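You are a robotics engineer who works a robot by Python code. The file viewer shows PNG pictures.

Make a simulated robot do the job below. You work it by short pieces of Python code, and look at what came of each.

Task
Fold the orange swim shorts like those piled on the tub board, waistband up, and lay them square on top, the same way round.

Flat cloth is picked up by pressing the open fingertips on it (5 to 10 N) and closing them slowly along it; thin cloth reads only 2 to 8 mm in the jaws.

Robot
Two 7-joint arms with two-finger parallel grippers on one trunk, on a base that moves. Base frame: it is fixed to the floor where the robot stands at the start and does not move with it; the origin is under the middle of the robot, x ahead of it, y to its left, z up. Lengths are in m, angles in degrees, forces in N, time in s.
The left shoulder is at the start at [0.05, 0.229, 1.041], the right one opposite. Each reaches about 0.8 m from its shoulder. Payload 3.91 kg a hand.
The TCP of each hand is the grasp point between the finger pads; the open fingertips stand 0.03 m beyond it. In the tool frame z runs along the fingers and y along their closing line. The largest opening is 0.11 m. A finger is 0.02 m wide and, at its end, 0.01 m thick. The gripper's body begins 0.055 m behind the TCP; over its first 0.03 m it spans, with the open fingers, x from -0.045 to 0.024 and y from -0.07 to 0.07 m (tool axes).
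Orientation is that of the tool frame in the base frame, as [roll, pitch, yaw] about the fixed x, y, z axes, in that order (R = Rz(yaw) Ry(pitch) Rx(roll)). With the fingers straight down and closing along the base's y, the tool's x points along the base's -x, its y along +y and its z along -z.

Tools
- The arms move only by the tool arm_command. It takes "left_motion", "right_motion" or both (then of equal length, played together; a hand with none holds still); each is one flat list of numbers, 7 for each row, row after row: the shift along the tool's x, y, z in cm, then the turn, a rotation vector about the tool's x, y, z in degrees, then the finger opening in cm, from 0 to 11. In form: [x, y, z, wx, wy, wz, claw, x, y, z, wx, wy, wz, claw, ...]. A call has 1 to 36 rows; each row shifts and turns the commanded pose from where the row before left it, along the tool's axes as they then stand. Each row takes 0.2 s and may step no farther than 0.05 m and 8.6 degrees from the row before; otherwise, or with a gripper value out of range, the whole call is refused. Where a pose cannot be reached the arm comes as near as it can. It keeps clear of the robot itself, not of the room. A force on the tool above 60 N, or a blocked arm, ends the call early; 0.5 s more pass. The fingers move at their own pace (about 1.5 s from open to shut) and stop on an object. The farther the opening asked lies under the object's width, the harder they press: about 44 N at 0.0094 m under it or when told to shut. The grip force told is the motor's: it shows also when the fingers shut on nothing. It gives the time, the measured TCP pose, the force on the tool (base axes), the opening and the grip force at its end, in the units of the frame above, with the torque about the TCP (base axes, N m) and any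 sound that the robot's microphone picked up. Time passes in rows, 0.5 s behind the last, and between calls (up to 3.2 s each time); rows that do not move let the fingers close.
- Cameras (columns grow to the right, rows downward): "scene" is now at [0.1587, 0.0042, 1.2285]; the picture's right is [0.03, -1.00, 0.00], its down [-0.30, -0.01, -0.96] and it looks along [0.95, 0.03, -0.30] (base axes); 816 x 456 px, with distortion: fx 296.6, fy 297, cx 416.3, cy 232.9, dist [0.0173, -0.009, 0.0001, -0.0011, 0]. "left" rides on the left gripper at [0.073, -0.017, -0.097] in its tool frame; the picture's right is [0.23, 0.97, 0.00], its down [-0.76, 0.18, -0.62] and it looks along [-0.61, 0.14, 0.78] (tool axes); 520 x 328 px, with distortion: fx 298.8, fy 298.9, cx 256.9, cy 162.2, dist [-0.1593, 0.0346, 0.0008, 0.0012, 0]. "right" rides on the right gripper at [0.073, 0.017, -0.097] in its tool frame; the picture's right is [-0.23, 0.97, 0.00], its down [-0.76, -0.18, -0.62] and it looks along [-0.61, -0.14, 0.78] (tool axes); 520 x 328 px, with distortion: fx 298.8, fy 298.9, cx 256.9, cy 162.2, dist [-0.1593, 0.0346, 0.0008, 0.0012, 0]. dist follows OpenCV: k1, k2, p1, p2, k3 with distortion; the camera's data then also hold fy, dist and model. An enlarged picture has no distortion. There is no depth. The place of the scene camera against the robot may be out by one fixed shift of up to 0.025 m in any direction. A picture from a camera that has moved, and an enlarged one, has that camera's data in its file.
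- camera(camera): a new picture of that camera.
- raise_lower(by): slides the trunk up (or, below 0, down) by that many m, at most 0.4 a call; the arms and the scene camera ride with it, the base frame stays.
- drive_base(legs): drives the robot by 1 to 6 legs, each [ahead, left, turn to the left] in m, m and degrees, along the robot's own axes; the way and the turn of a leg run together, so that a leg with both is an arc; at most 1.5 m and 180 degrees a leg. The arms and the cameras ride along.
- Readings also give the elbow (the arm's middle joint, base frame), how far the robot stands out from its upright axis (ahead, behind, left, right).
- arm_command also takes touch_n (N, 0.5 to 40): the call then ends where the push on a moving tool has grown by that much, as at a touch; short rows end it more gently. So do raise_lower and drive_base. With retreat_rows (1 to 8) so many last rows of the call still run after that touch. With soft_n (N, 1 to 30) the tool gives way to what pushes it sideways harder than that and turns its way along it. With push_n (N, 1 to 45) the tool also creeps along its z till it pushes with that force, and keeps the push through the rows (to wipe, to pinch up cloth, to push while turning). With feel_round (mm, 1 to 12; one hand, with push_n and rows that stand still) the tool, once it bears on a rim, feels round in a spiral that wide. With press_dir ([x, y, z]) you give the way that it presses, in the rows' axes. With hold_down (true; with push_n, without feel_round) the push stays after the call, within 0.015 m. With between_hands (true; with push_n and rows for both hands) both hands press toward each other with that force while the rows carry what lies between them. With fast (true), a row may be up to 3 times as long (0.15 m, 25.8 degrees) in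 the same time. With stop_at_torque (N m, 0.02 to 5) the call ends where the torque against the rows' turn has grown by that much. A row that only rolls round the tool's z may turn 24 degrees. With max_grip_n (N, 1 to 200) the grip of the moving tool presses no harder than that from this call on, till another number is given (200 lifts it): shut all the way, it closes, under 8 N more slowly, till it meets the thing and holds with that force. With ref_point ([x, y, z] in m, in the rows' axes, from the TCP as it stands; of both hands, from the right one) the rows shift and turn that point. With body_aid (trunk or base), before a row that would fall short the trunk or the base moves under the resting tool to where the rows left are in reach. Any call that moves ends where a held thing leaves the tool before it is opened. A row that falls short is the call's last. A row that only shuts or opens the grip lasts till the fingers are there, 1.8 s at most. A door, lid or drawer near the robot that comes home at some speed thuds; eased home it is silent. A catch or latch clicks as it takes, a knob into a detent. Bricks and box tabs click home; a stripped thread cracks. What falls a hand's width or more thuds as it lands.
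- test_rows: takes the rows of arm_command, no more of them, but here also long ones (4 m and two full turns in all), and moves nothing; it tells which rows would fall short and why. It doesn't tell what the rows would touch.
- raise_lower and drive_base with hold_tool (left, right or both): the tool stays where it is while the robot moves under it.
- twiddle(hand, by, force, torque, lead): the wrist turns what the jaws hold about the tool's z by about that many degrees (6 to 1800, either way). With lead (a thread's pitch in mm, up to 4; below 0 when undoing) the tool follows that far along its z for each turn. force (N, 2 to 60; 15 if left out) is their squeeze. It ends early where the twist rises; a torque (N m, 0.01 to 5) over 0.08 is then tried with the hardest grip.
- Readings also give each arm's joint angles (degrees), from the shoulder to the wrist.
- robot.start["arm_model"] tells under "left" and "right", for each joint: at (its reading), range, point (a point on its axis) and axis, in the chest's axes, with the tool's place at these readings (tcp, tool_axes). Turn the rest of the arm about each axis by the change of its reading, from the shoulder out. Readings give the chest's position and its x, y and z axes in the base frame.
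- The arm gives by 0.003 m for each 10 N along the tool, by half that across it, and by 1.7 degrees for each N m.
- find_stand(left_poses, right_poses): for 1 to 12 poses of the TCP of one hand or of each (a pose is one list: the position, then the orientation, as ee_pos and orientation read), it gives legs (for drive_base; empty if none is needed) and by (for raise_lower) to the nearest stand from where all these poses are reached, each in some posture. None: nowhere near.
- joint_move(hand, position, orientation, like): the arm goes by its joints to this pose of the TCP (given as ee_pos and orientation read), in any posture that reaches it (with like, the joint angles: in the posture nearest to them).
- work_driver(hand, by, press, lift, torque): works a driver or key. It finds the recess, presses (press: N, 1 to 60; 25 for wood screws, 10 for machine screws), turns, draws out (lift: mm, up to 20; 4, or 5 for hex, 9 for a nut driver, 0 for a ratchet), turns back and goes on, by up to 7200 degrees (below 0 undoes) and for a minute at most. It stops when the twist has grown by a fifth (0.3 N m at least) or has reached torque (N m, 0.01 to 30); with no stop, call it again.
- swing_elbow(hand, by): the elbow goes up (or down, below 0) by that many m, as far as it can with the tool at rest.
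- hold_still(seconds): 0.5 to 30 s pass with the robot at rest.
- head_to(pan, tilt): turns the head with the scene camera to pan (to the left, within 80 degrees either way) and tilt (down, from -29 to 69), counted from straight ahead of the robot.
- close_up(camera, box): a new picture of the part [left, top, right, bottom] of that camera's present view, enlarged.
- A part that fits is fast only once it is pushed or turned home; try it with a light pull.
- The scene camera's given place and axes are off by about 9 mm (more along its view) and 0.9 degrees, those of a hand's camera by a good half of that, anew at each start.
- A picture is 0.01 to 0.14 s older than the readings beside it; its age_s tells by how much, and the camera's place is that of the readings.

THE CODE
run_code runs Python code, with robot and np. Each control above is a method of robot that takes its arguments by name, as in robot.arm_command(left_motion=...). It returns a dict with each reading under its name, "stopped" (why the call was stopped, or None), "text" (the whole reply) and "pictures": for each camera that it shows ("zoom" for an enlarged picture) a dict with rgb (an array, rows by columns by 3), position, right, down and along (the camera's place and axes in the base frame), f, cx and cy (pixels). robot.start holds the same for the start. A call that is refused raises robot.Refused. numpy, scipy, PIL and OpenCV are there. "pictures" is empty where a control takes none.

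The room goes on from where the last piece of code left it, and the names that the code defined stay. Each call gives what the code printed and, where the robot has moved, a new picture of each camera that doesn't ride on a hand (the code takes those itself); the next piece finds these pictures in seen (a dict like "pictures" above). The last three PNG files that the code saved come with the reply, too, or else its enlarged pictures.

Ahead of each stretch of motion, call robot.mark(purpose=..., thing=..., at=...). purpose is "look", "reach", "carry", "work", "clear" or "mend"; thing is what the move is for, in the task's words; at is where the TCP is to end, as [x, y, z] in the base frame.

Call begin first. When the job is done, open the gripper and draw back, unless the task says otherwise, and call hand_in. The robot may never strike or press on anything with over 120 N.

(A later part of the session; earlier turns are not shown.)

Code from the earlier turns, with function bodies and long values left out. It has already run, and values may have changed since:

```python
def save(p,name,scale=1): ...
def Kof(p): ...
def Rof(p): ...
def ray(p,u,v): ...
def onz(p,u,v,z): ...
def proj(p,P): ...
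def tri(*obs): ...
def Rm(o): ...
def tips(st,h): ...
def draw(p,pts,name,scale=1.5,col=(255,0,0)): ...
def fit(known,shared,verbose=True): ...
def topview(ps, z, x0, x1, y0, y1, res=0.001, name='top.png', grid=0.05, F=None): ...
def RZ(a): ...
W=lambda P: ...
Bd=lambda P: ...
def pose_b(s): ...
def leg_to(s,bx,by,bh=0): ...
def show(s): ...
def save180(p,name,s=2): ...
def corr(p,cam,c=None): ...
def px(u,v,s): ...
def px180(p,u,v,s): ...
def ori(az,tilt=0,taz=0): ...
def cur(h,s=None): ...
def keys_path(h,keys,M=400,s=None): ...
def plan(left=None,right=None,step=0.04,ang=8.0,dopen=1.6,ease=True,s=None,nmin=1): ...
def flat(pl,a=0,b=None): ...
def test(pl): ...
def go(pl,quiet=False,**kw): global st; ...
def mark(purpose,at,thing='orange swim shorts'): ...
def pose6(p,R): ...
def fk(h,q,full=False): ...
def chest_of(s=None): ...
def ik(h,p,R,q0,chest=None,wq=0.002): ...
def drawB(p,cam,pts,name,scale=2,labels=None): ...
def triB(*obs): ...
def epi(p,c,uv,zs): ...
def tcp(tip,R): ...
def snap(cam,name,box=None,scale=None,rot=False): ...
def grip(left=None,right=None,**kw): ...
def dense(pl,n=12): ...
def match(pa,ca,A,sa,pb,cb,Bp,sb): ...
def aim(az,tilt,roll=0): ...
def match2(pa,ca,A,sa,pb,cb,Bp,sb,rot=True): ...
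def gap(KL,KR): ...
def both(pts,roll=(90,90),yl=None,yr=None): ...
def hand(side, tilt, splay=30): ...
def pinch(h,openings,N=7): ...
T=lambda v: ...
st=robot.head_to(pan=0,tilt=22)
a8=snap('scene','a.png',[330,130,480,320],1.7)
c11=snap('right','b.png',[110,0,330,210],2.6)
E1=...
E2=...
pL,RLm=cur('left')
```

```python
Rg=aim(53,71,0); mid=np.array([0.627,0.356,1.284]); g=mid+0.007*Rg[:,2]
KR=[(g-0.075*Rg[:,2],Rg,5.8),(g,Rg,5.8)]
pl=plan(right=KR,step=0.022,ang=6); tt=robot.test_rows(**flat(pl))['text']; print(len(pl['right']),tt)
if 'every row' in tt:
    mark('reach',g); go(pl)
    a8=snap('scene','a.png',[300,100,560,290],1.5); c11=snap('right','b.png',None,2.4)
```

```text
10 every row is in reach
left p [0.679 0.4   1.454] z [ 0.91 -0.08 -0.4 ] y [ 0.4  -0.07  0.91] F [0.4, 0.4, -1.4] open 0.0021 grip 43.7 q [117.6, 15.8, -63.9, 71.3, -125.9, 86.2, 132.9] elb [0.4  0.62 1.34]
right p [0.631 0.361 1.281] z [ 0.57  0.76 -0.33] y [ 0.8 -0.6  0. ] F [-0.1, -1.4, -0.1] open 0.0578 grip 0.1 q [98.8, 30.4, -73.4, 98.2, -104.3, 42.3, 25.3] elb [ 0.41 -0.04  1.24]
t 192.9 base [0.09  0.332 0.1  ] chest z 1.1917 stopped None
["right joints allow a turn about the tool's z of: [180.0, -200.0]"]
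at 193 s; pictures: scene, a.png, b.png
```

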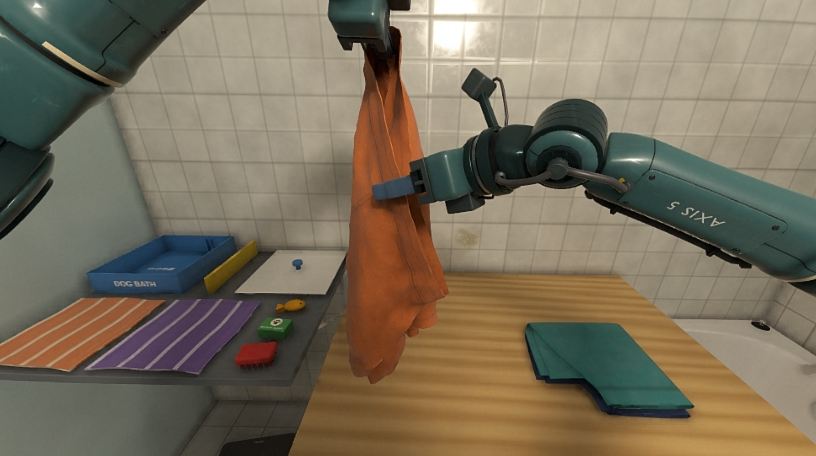

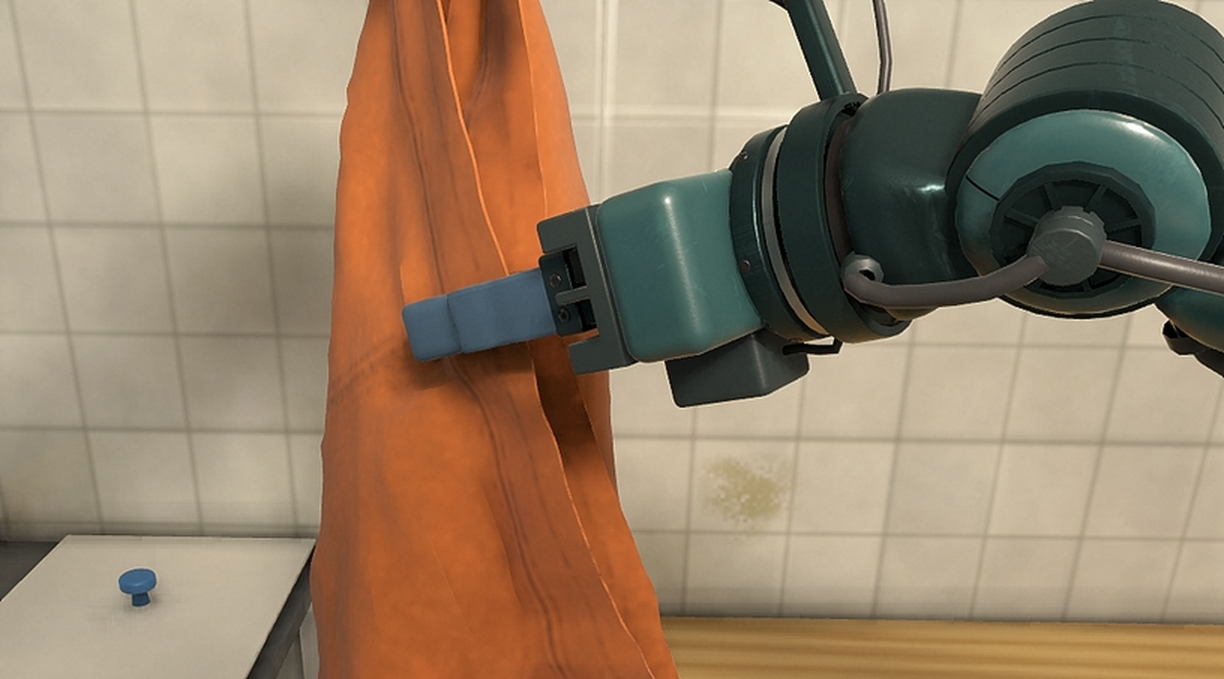

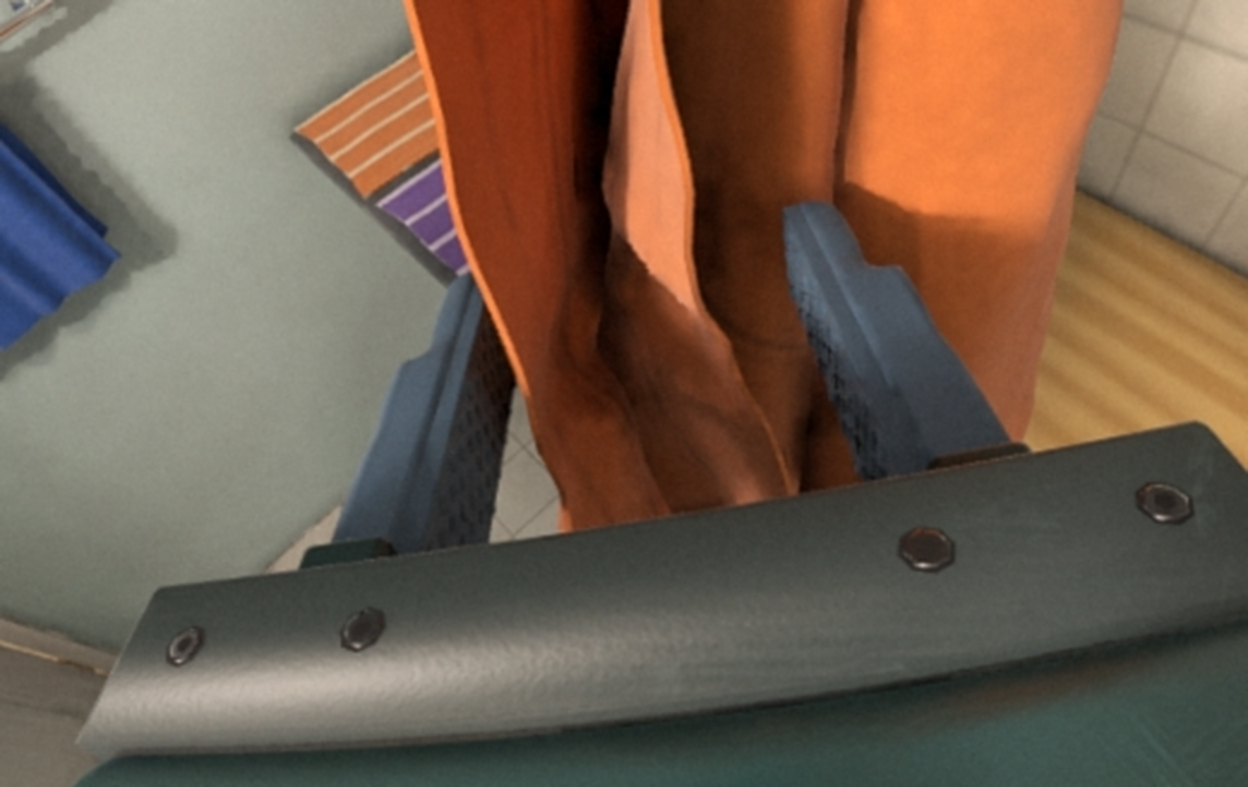

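```python
mark('work',cur('right')[0]); grip(right=[0])
KL=[([0.69,0.43,1.44],aim(-15,68,-100),None),([0.70,0.435,1.36],aim(-30,72,-112),None)]
KR=[([0.67,0.32,1.33],aim(32,70,-40),None),([0.72,0.285,1.37],aim(10,66,-86),None)]
print(gap(KL,KR))
pl=plan(left=KL,right=KR,step=0.025,ang=7); tt=robot.test_rows(**flat(pl))['text']; print(len(pl['left']),tt)
if 'every row' in tt and st['right_opening']>0.002:
    mark('work',KR[-1][0]); go(pl)
```

```text
left p [0.679 0.4   1.454] z [ 0.91 -0.08 -0.4 ] y [ 0.4  -0.07  0.91] F [0.4, 0.4, -1.7] open 0.0021 grip 44.0 q [117.6, 15.8, -63.9, 71.3, -125.9, 86.2, 132.9] elb [0.4  0.62 1.34]
right p [0.631 0.361 1.282] z [ 0.57  0.76 -0.33] y [ 0.8 -0.6 -0. ] F [-0.1, -1.0, 0.4] open 0.0032 grip 43.9 q [98.8, 30.2, -73.4, 98.1, -104.3, 42.4, 25.3] elb [ 0.41 -0.04  1.24]
t 194.6 base [0.09  0.332 0.1  ] chest z 1.1917 stopped None
["right joints allow a turn about the tool's z of: [180.0, -200.0]"]
[0.181 0.171 0.163 0.155 0.149 0.142 0.136 0.135 0.142]
13 every row is in reach
left p [0.7   0.435 1.36 ] z [ 0.82 -0.48 -0.31] y [0.43 0.18 0.88] F [0.4, 0.5, -0.3] open 0.0021 grip 43.9 q [94.8, 32.8, -52.9, 88.6, -116.5, 63.4, 136.2] elb [0.41 0.71 1.23]
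right p [0.719 0.284 1.37 ] z [ 0.9   0.16 -0.4 ] y [ 0.41 -0.    0.91] F [0.8, 0.0, -1.0] open 0.0032 grip 44.3 q [122.6, 19.1, -90.9, 75.6, -113.9, 63.8, -30.0] elb [0.39 0.02 1.35]
t 197.9 base [0.09  0.332 0.1  ] chest z 1.1916 stopped None
["left joints allow a turn about the tool's z of: [310.0, -70.0]", "right joints allow a turn about the tool's z of: [230.0, -140.0]"]
at 198 s; pictures: scene
```

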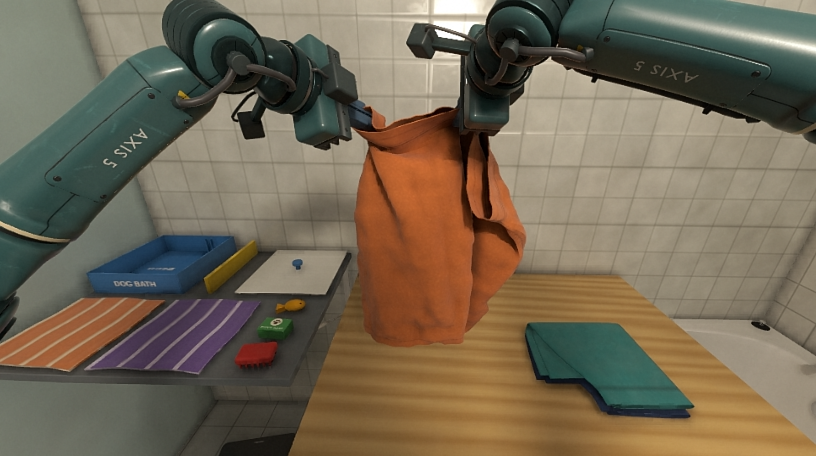

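```python
R1=aim(-38,78,-115); p1=np.array([0.68,0.375,1.265])
KL=[(p1,R1,None),(p1-0.008*R1[:,2],R1,2.2),(p1-0.07*R1[:,2]+[0,0,-0.015],aim(-38,78,-90),4),([0.565,0.385,1.215],aim(-36,76,0),9)]
pl=plan(left=KL,step=0.03,ang=8,dopen=0.8); tt=robot.test_rows(**flat(pl))['text']; print(len(pl['left']),tt)
if 'every row' in tt:
    mark('work',KL[-1][0]); go(pl)
```

```text
22 every row is in reach
left p [0.565 0.386 1.215] z [ 0.78 -0.57 -0.25] y [-0.59 -0.81 -0.  ] F [0.6, 0.6, 0.6] open 0.0903 grip 0.1 q [93.2, 50.6, -78.2, 130.6, -141.8, 50.5, 64.4] elb [0.35 0.78 1.21]
right p [0.719 0.284 1.37 ] z [ 0.9   0.16 -0.4 ] y [ 0.41 -0.01  0.91] F [0.7, -0.5, -1.4] open 0.0032 grip 44.1 q [122.4, 19.1, -90.9, 75.7, -114.0, 63.7, -29.8] elb [0.39 0.02 1.35]
t 206.5 base [0.09  0.332 0.1  ] chest z 1.1924 stopped None
["left joints allow a turn about the tool's z of: [280.0, -180.0]"]
at 207 s; pictures: scene
```

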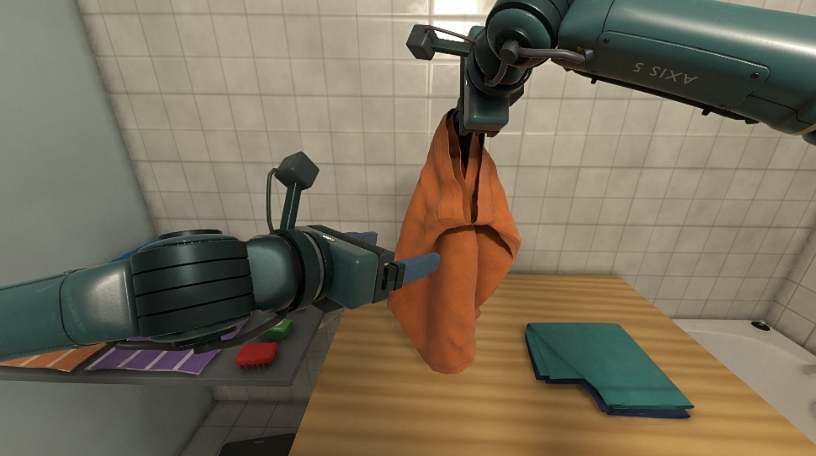

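```python
a8=snap('scene','a.png',[350,90,620,330],1.7); c11=snap('left','b.png',None,2.6)
```

```text
at 210 s; pictures: a.png, b.png
```

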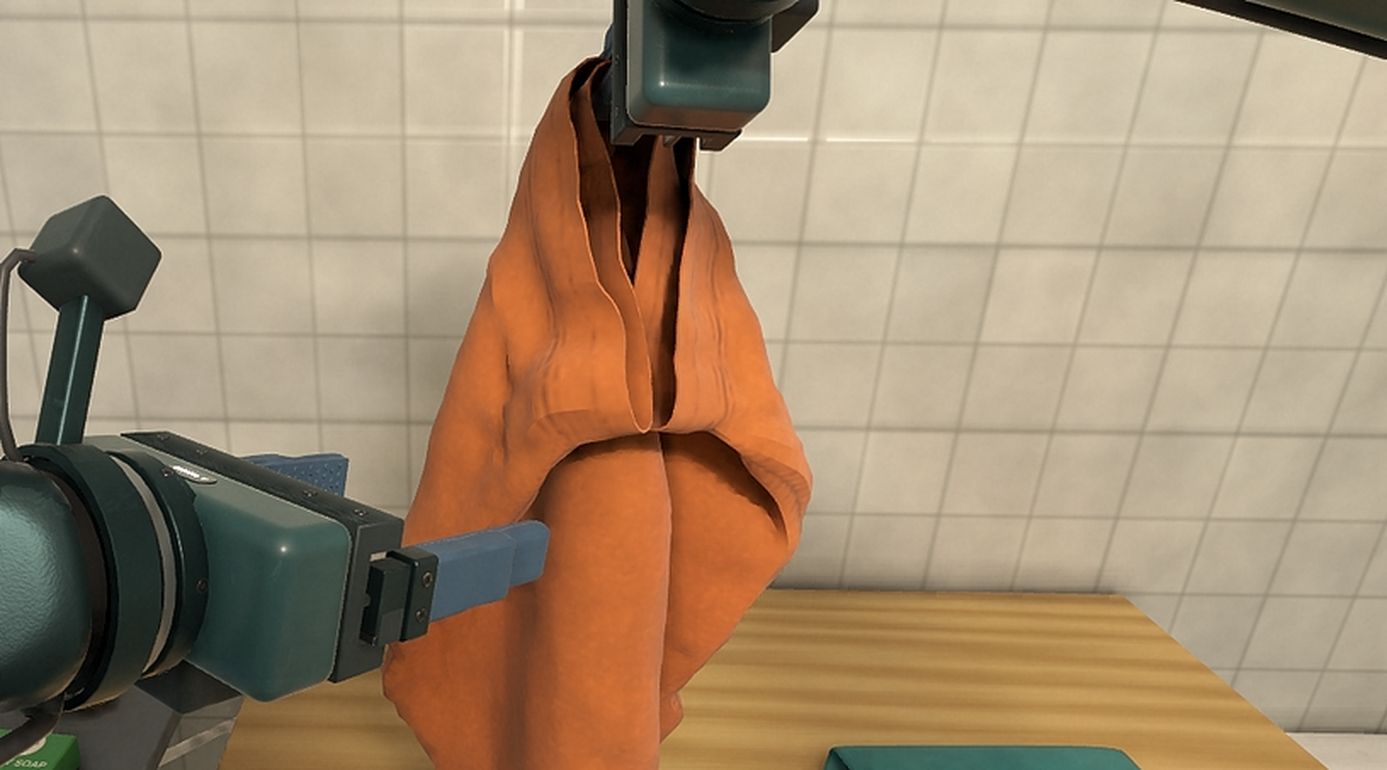

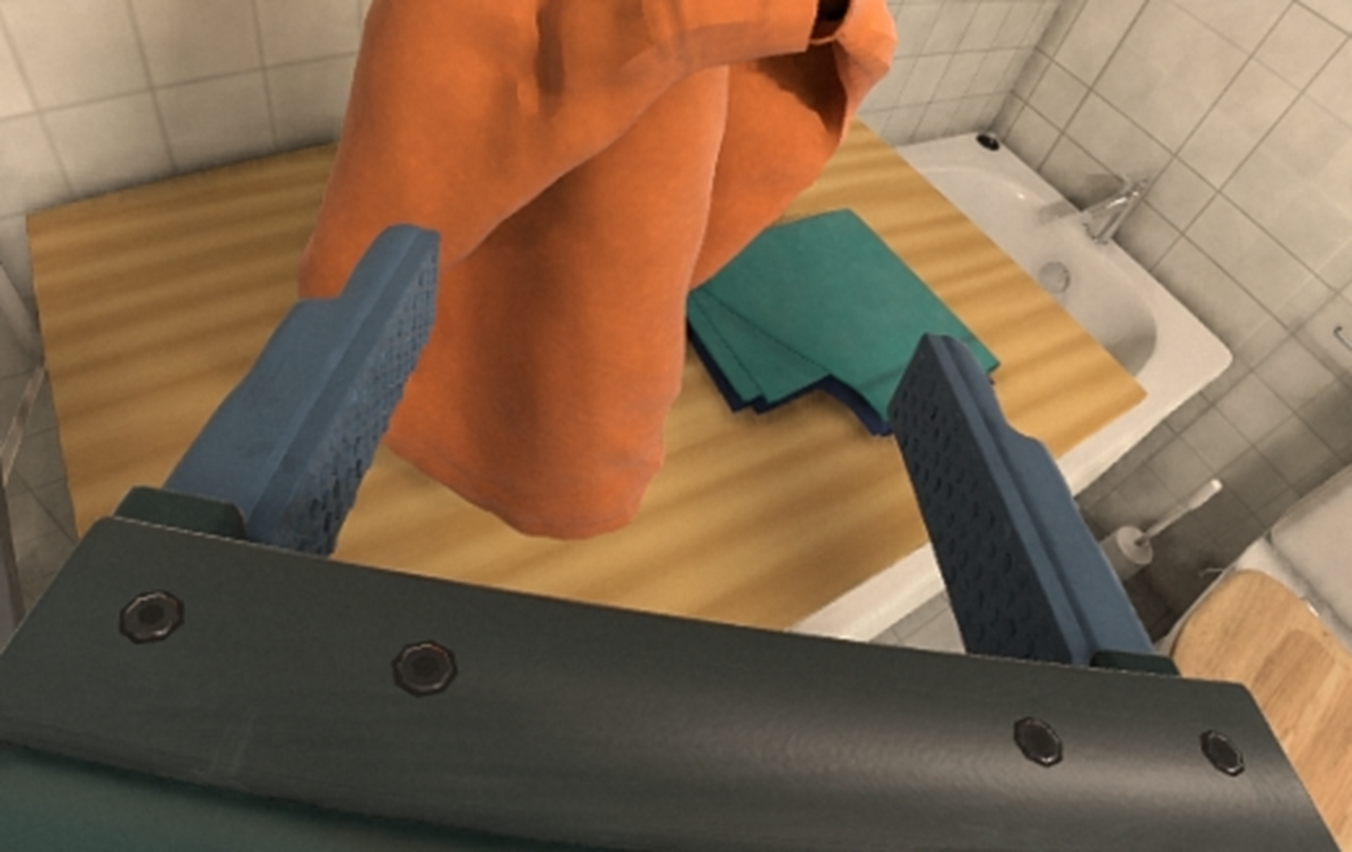

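```python
cA=triB(('scene',a8,px(648,432,1.7)),('left',c11,px(808,51,2.6))); print(cA)
print('stitchA',triB(('scene',a8,px(560,460,1.7)),('left',c11,px(675,85,2.6))), triB(('scene',a8,px(545,412,1.7)),('left',c11,px(655,40,2.6))))
print('B',triB(('scene',a8,px(668,425,1.7)),('left',c11,px(835,38,2.6))),triB(('scene',a8,px(718,432,1.7)),('left',c11,px(842,45,2.6))))
for az,t in ((-10,80),(-15,90),(-5,75),(0,70)):
    Rg=aim(az,t,0); g=cA[0]+[0.005,0,0.02]
    print(az,t,ik('left',g,Rg,st['left_joint angles']),ik('left',g-0.07*Rg[:,2],Rg,st['left_joint angles']))
```

```text
(array([0.669, 0.271, 1.212]), array([0.001, 0.001]))
stitchA (array([0.678, 0.31 , 1.196]), array([0.0016, 0.0016])) (array([0.679, 0.319, 1.215]), array([0.003, 0.003]))
B (array([0.669, 0.262, 1.215]), array([0.0008, 0.0008])) (array([0.688, 0.233, 1.203]), array([0.003, 0.003]))
-10 80 (array([  96.6,   10.5,  -84.3,   95.3, -161. ,   76.8,   81.1]), 0.0, 0.0, array([0.45, 0.6 , 1.23])) (array([  99.4,   13.3,  -83. ,  109.8, -158. ,   88.5,   84.3]), 0.0, 0.0, array([0.44, 0.61, 1.24]))
-15 90 (array([ 124.6,    6. , -121.3,   98.8, -161. ,   63.1,  121. ]), 0.0, 0.0, array([0.4 , 0.58, 1.36])) (array([ 124.3,   12.3, -114.8,  114.8, -161. ,   75.3,  117.5]), 0.0, 0.0, array([0.4 , 0.61, 1.36]))
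-5 75 (array([  99.3,    7.4,  -84.5,   91.5, -154.4,   82.1,   81.1]), 0.0, 0.0, array([0.45, 0.58, 1.24])) (array([ 103.4,    9.1,  -83. ,  104.5, -150.1,   93.1,   85.4]), 0.0, 0.0, array([0.44, 0.59, 1.27]))
0 70 (array([ 101.6,    4.2,  -84.4,   86.8, -148.1,   86.6,   81.4]), 0.0, 0.0, array([0.44, 0.56, 1.26])) (array([ 106.6,    5. ,  -82.7,   98.2, -142.8,   96.8,   86. ]), 0.0, 0.0, array([0.44, 0.57, 1.28]))
at 210 s; pictures: none, as the robot has not moved
```

```python
Rg=aim(-6,80,0); edge=np.array([0.667,0.272,1.238]); g=edge+0.007*Rg[:,2]
KL=[(g-0.075*Rg[:,2]+[0,0.02,-0.005],aim(-14,79,0),11),(g-0.04*Rg[:,2],Rg,11)]
pl=plan(left=KL+[(g+0.012*Rg[:,2],Rg,11)],step=0.025,ang=6); tt=robot.test_rows(**flat(pl))['text']; print(len(pl['left']),tt)
if 'every row' in tt:
    mark('reach',g); go(plan(left=KL,step=0.025,ang=6))
    a8=snap('scene','a.png',[350,90,620,330],1.5); c11=snap('left','b.png',None,2.6)
```

```text
10 every row is in reach
left p [0.634 0.275 1.245] z [ 0.98 -0.11 -0.18] y [-0.11 -0.99  0.  ] F [0.5, 0.6, 1.4] open 0.11 grip 0.1 q [101.9, 10.9, -86.2, 102.4, -156.9, 86.7, 86.1] elb [0.44 0.59 1.26]
right p [0.719 0.284 1.37 ] z [ 0.9   0.16 -0.4 ] y [ 0.41 -0.01  0.91] F [0.8, -0.5, -1.9] open 0.0032 grip 43.9 q [122.5, 19.1, -90.9, 75.6, -113.9, 63.7, -30.0] elb [0.39 0.02 1.35]
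t 212.1 base [0.09  0.332 0.1  ] chest z 1.1917 stopped None
["left joints allow a turn about the tool's z of: [250.0, -90.0]"]
at 212 s; pictures: scene, a.png, b.png
```

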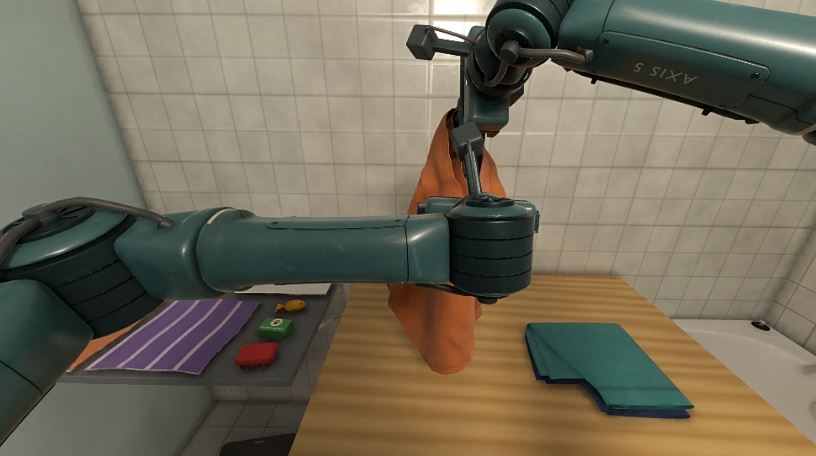

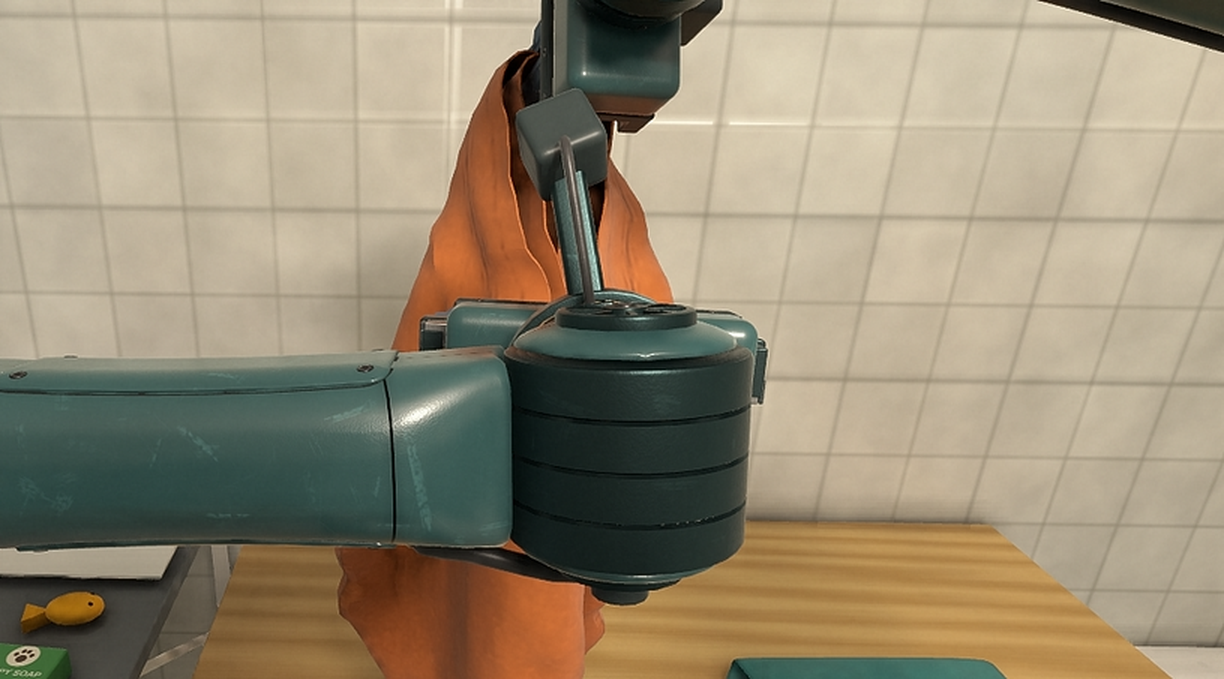

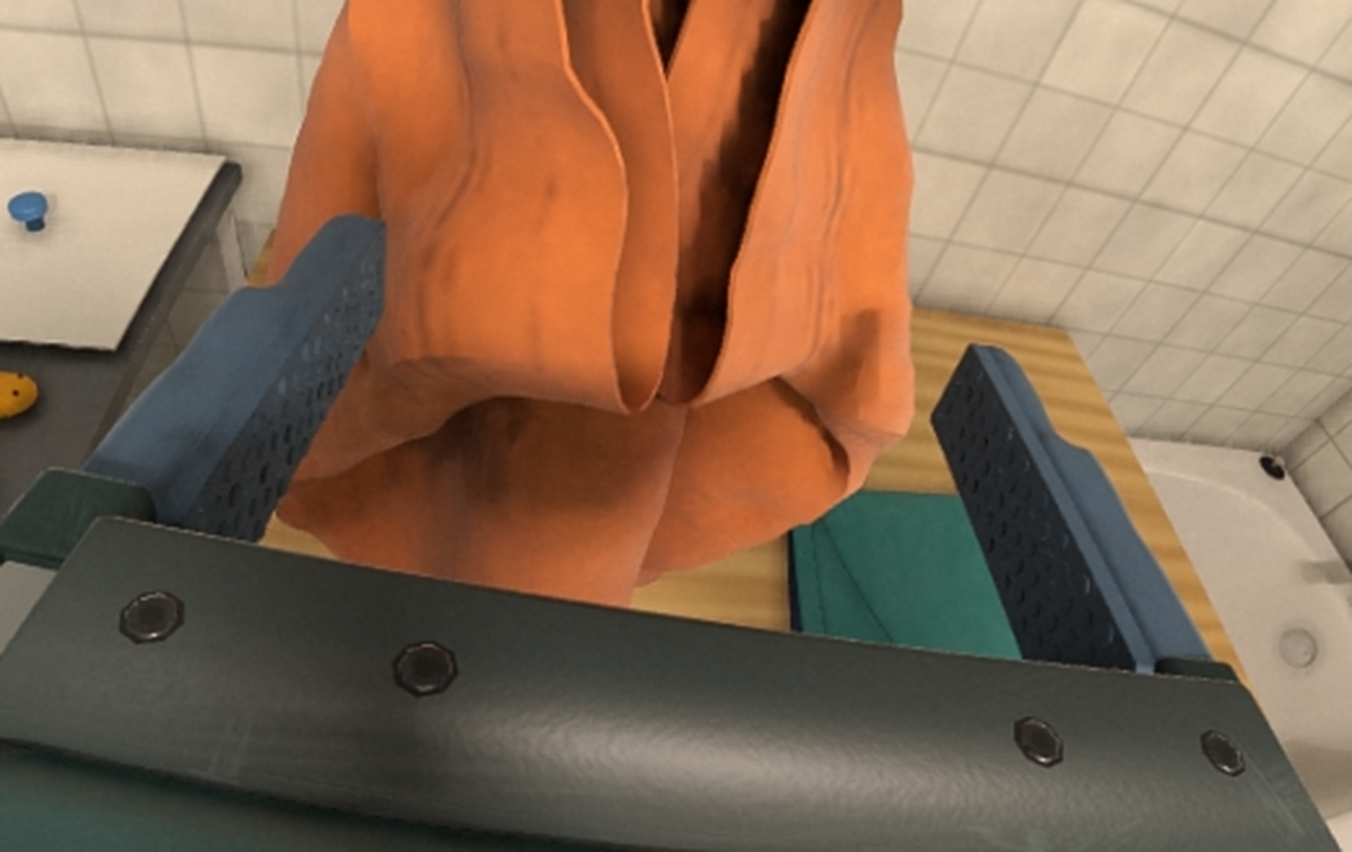

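```python
pL,RLm=cur('left'); T=lambda v: pL+RLm@np.array(v)
go(plan(left=[(T([0,0,0.044]),None,11),(T([0,0,0.052]),None,6.5),(T([0,0,0.056]),None,3.5)],step=0.018,dopen=1.0,ease=False))
c11=snap('left','b.png',None,2.6)
```

```text
left p [0.69  0.269 1.235] z [ 0.98 -0.11 -0.18] y [-0.11 -0.99  0.01] F [0.5, 1.1, 1.0] open 0.0349 grip 0.4 q [102.8, 8.7, -91.1, 90.5, -156.7, 76.0, 87.1] elb [0.44 0.58 1.26]
right p [0.719 0.284 1.37 ] z [ 0.9   0.16 -0.4 ] y [ 0.41 -0.01  0.91] F [0.7, -0.6, -1.9] open 0.0032 grip 44.3 q [122.5, 19.1, -90.9, 75.6, -113.9, 63.7, -29.9] elb [0.39 0.02 1.35]
t 214.8 base [0.09  0.332 0.1  ] chest z 1.192 stopped None
["left joints allow a turn about the tool's z of: [310.0, -90.0]"]
at 215 s; pictures: scene, b.png
```

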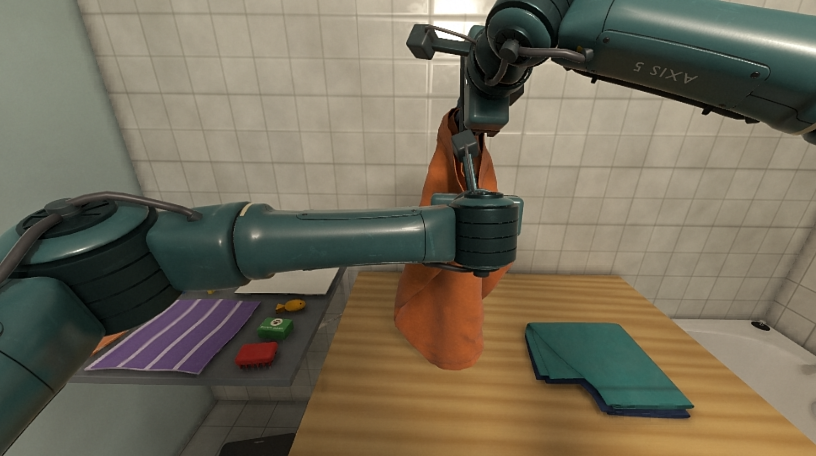

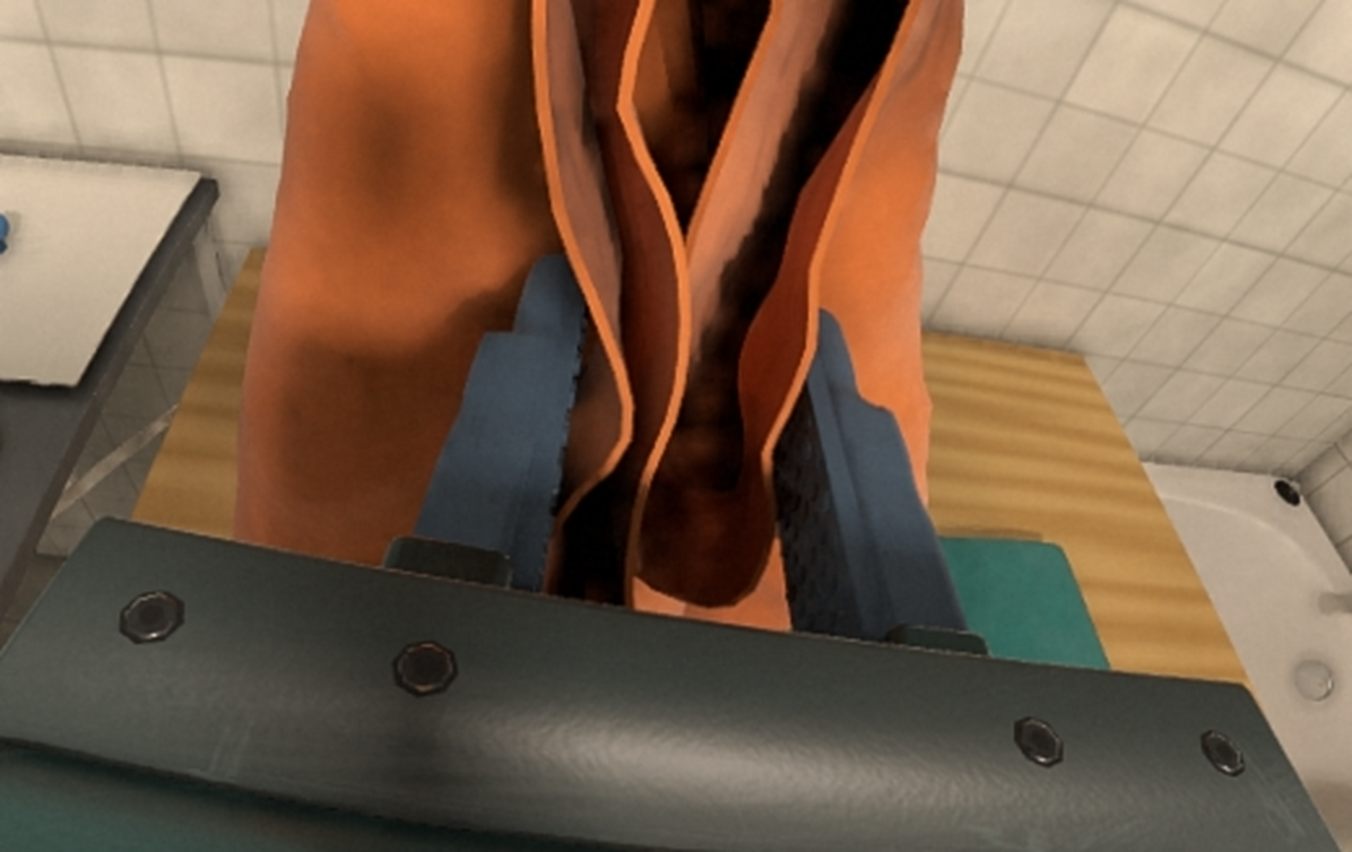

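```python
grip(left=[0])
c11=snap('left','b.png',[180,0,380,235],2.6)
```

```text
left p [0.69  0.269 1.235] z [ 0.98 -0.11 -0.18] y [-0.11 -0.99  0.01] F [0.5, 1.1, 1.4] open 0.0053 grip 44.2 q [102.8, 8.7, -91.1, 90.4, -156.7, 76.0, 87.1] elb [0.44 0.58 1.26]
right p [0.719 0.284 1.37 ] z [ 0.9   0.16 -0.41] y [ 0.41 -0.01  0.91] F [0.6, -0.7, -2.3] open 0.0032 grip 43.9 q [122.5, 19.1, -90.9, 75.6, -113.9, 63.7, -29.9] elb [0.39 0.02 1.35]
t 216.8 base [0.09  0.332 0.1  ] chest z 1.192 stopped None
["left joints allow a turn about the tool's z of: [310.0, -90.0]"]
at 217 s; pictures: scene, b.png
```

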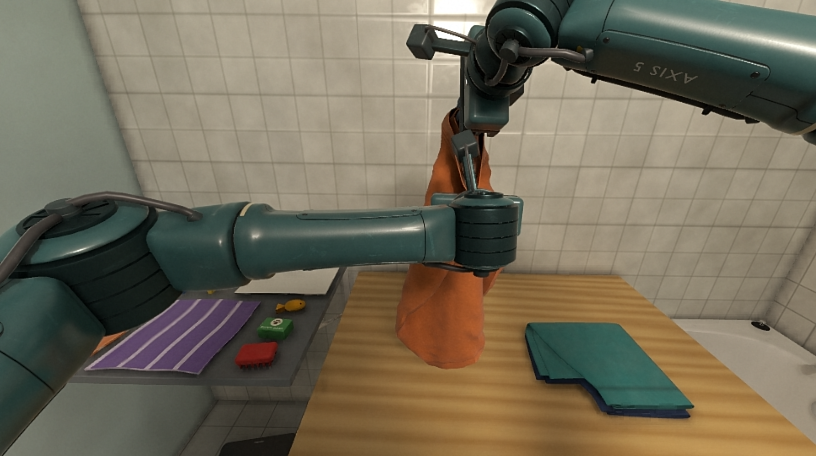

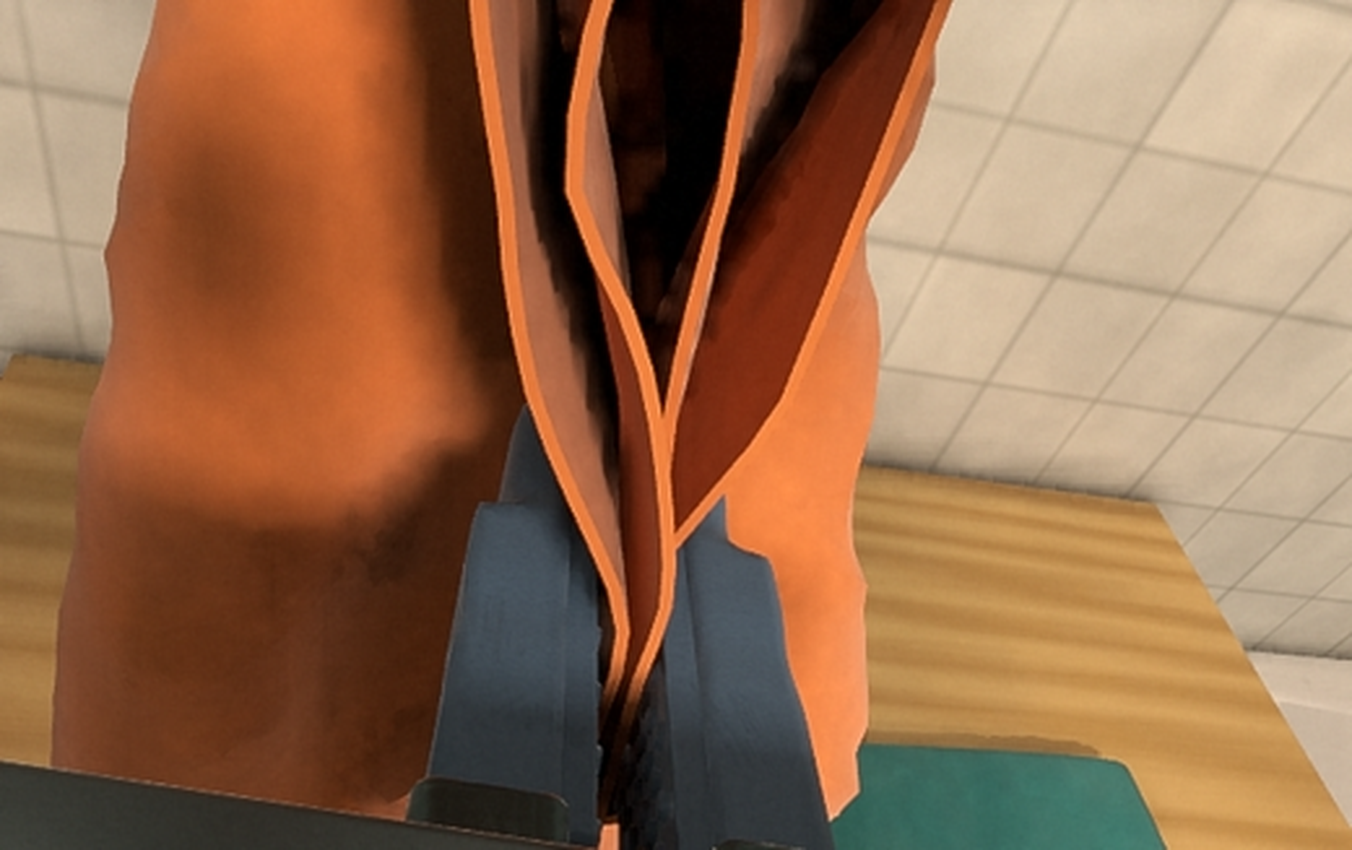

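```python
show(st)
pS=snap('scene','s.png',scale=1.5)
pL=snap('left','l.png',scale=2)
pR=snap('right','r.png',scale=2)
```

```text
left p [0.69  0.269 1.235] z [ 0.98 -0.11 -0.18] y [-0.11 -0.99  0.01] F [0.5, 1.1, 1.4] open 0.0053 grip 44.2 q [102.8, 8.7, -91.1, 90.4, -156.7, 76.0, 87.1] elb [0.44 0.58 1.26]
right p [0.719 0.284 1.37 ] z [ 0.9   0.16 -0.41] y [ 0.41 -0.01  0.91] F [0.6, -0.7, -2.3] open 0.0032 grip 43.9 q [122.5, 19.1, -90.9, 75.6, -113.9, 63.7, -29.9] elb [0.39 0.02 1.35]
t 216.8 base [0.09  0.332 0.1  ] chest z 1.192 stopped None
["left joints allow a turn about the tool's z of: [310.0, -90.0]"]
at 220 s; pictures: s.png, l.png, r.png
```

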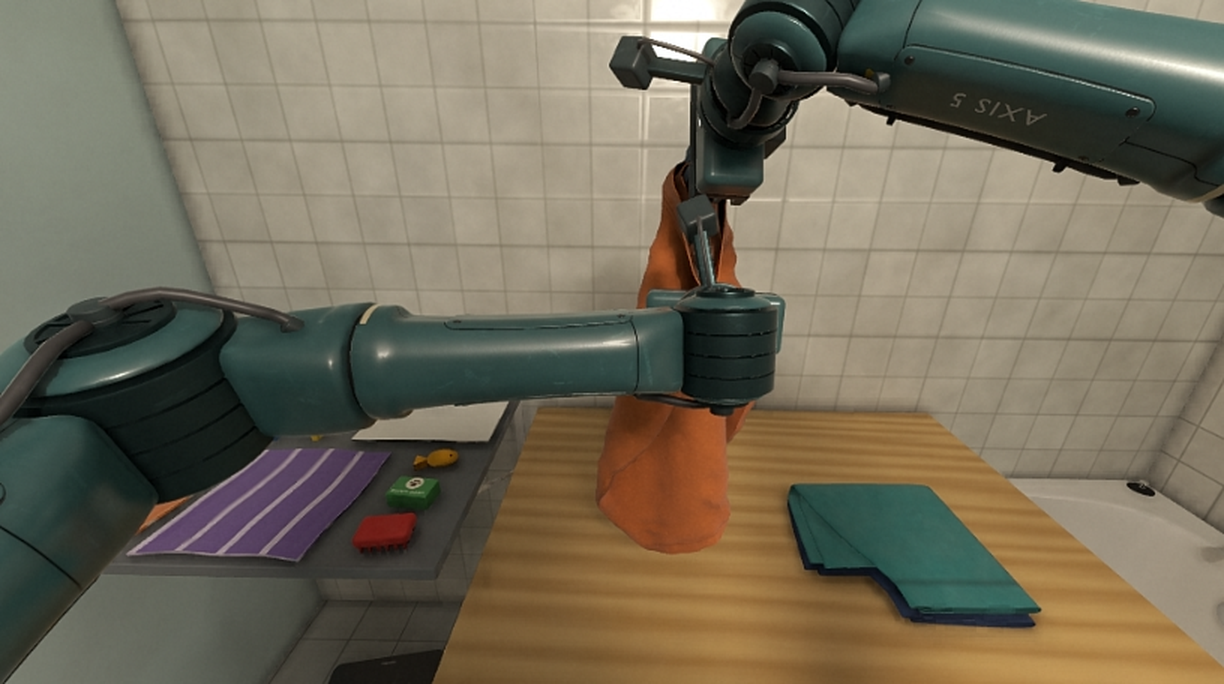

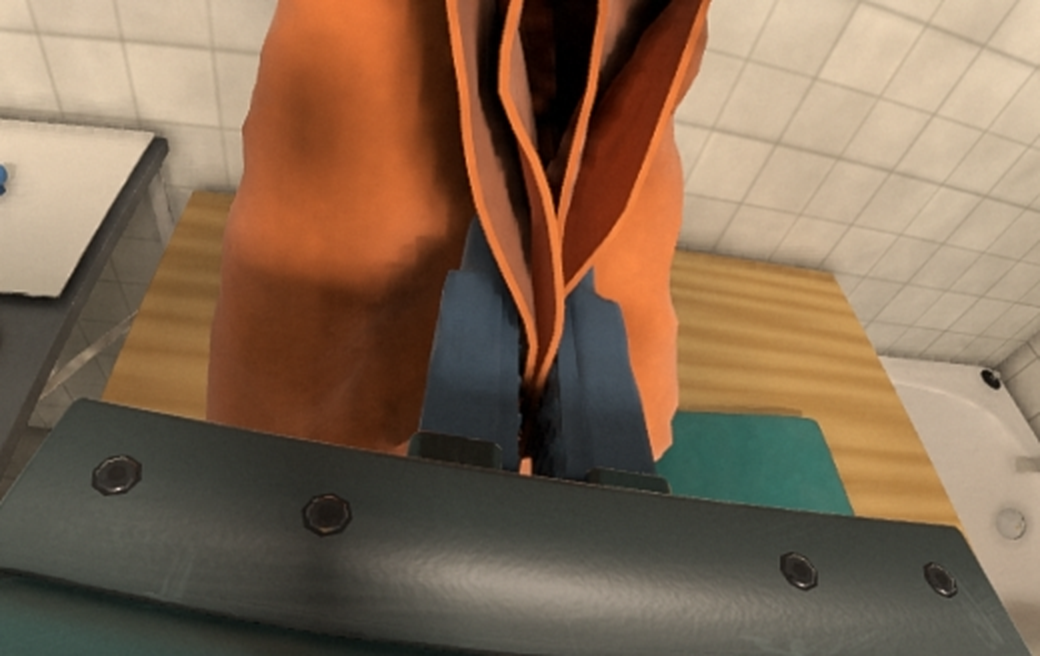

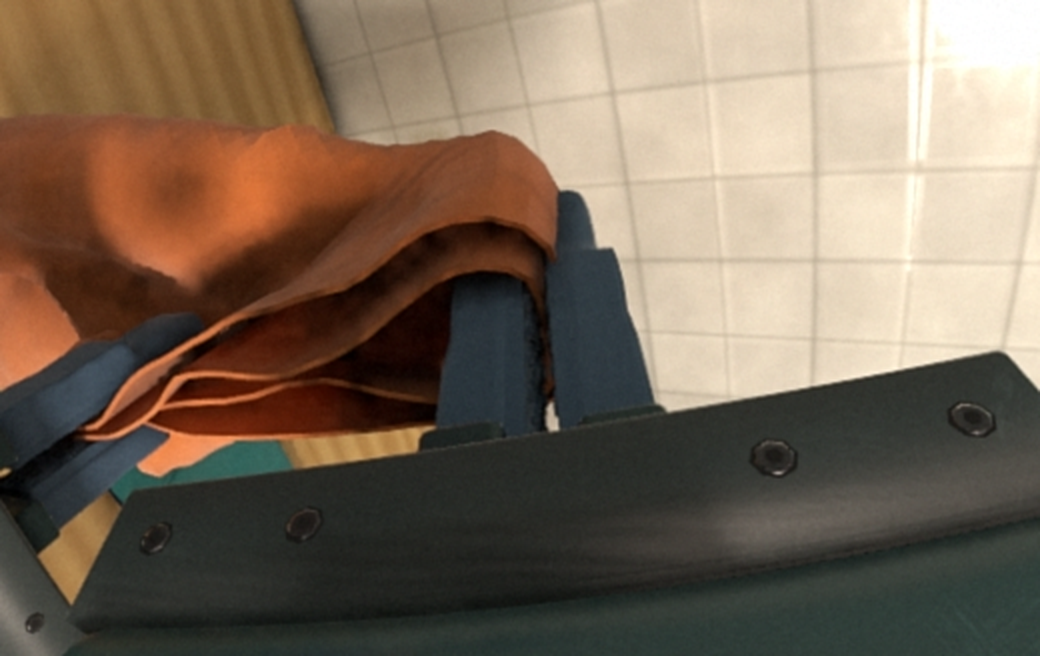

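```python
z1=snap('right','r.png',box=[0,130,170,262])
z2=snap('left','l.png',box=[190,70,350,250])
import json
am=robot.start['arm_model']
print([j['range'] for j in am['left']['joints']] if 'joints' in am['left'] else am['left'].keys())
```

```text
dict_keys(['at', 'range', 'point', 'axis', 'slides', 'tcp', 'tool_axes'])
at 220 s; pictures: r.png, l.png
```

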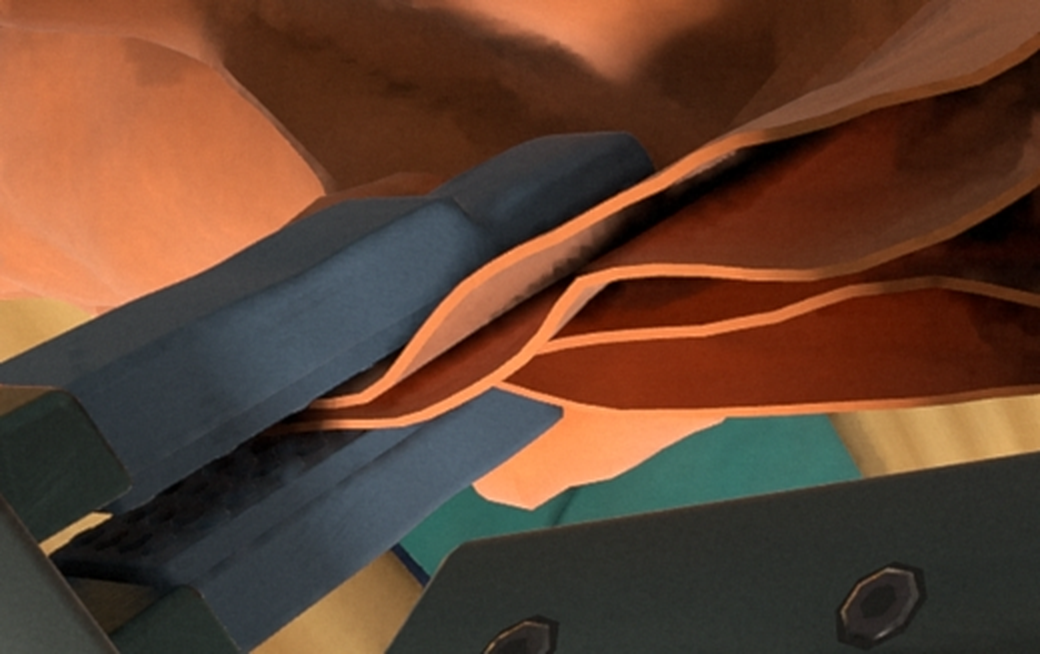

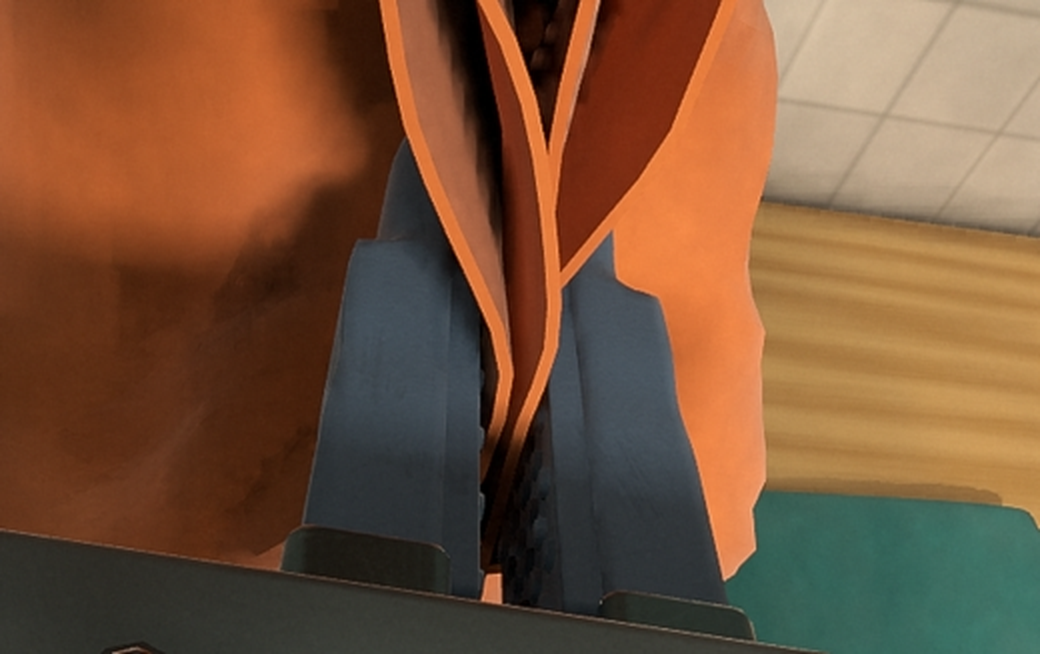

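```python
print(am['left']['range']); print(am['right']['range'])
pl_,Rl=cur('left'); pr_,Rr=cur('right')
print(np.round(Rl,3)); print(np.round(Rr,3))
print(np.round(hand('left',58,0),3)); print(np.round(aim(0,58,90),3)); print(np.round(hand('left',58,10),3)); print(np.round(aim(0,58,0),3))
qL0=[102.8, 8.7, -91.1, 90.4, -156.7, 76.0, 87.1]; qR0=[122.5, 19.1, -90.9, 75.6, -113.9, 63.7, -29.9]
print(ik('left',pl_,Rl,qL0,chest=(0.09,0.332,0,1.192)))
print(ik('right',pr_,Rr,qR0,chest=(0.09,0.332,0,1.192)))
print(st.keys())
```

```text
[[-66.0, 170.0], [-23.0, 147.0], [-147.0, 147.0], [2.0, 144.0], [-164.0, 164.0], [-115.0, 115.0], [-172.0, 172.0]]
[[-66.0, 170.0], [-23.0, 147.0], [-147.0, 147.0], [2.0, 144.0], [-164.0, 164.0], [-115.0, 115.0], [-172.0, 172.0]]
[[ 0.175 -0.106  0.979]
 [-0.012 -0.994 -0.105]
 [ 0.985  0.007 -0.175]]
[[-0.141  0.412  0.9  ]
 [ 0.988 -0.006  0.157]
 [ 0.07   0.911 -0.406]]
[[ 0.    -0.53   0.848]
 [-1.    -0.     0.   ]
 [ 0.    -0.848 -0.53 ]]
[[ 0.    -0.53   0.848]
 [-1.    -0.     0.   ]
 [ 0.    -0.848 -0.53 ]]
[[-0.147 -0.53   0.835]
 [-0.985 -0.    -0.174]
 [ 0.092 -0.848 -0.522]]
[[ 0.53   0.     0.848]
 [ 0.    -1.     0.   ]
 [ 0.848  0.    -0.53 ]]
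(array([ 102.8,    7.8,  -91.1,   89.7, -156.7,   76.1,   87.2]), 0.0, 0.0, array([0.44, 0.58, 1.26]))
(array([ 122.5,   20. ,  -90.9,   76.3, -113.7,   63.7,  -30.2]), 0.0, 0.0, array([0.39, 0.02, 1.35]))
dict_keys(['stopped', 'text', 't', 'left_ee_pos', 'left_orientation', 'left_ft_force', 'left_mean force', 'left_moment', 'left_opening', 'left_gripper_force', 'left_joint angles', 'left_elbow', 'right_ee_pos', 'right_orientation', 'right_ft_force', 'right_mean force', 'right_moment', 'right_opening', 'right_gripper_force', 'right_joint angles', 'right_elbow', "left joints allow a turn about the tool's z of", 'trunk travel left (down, up)', 'robot x, y, heading', 'stands out', 'chest position', 'chest axes', 'head pan, tilt', 'pictures'])
at 220 s; pictures: none, as the robot has not moved
```

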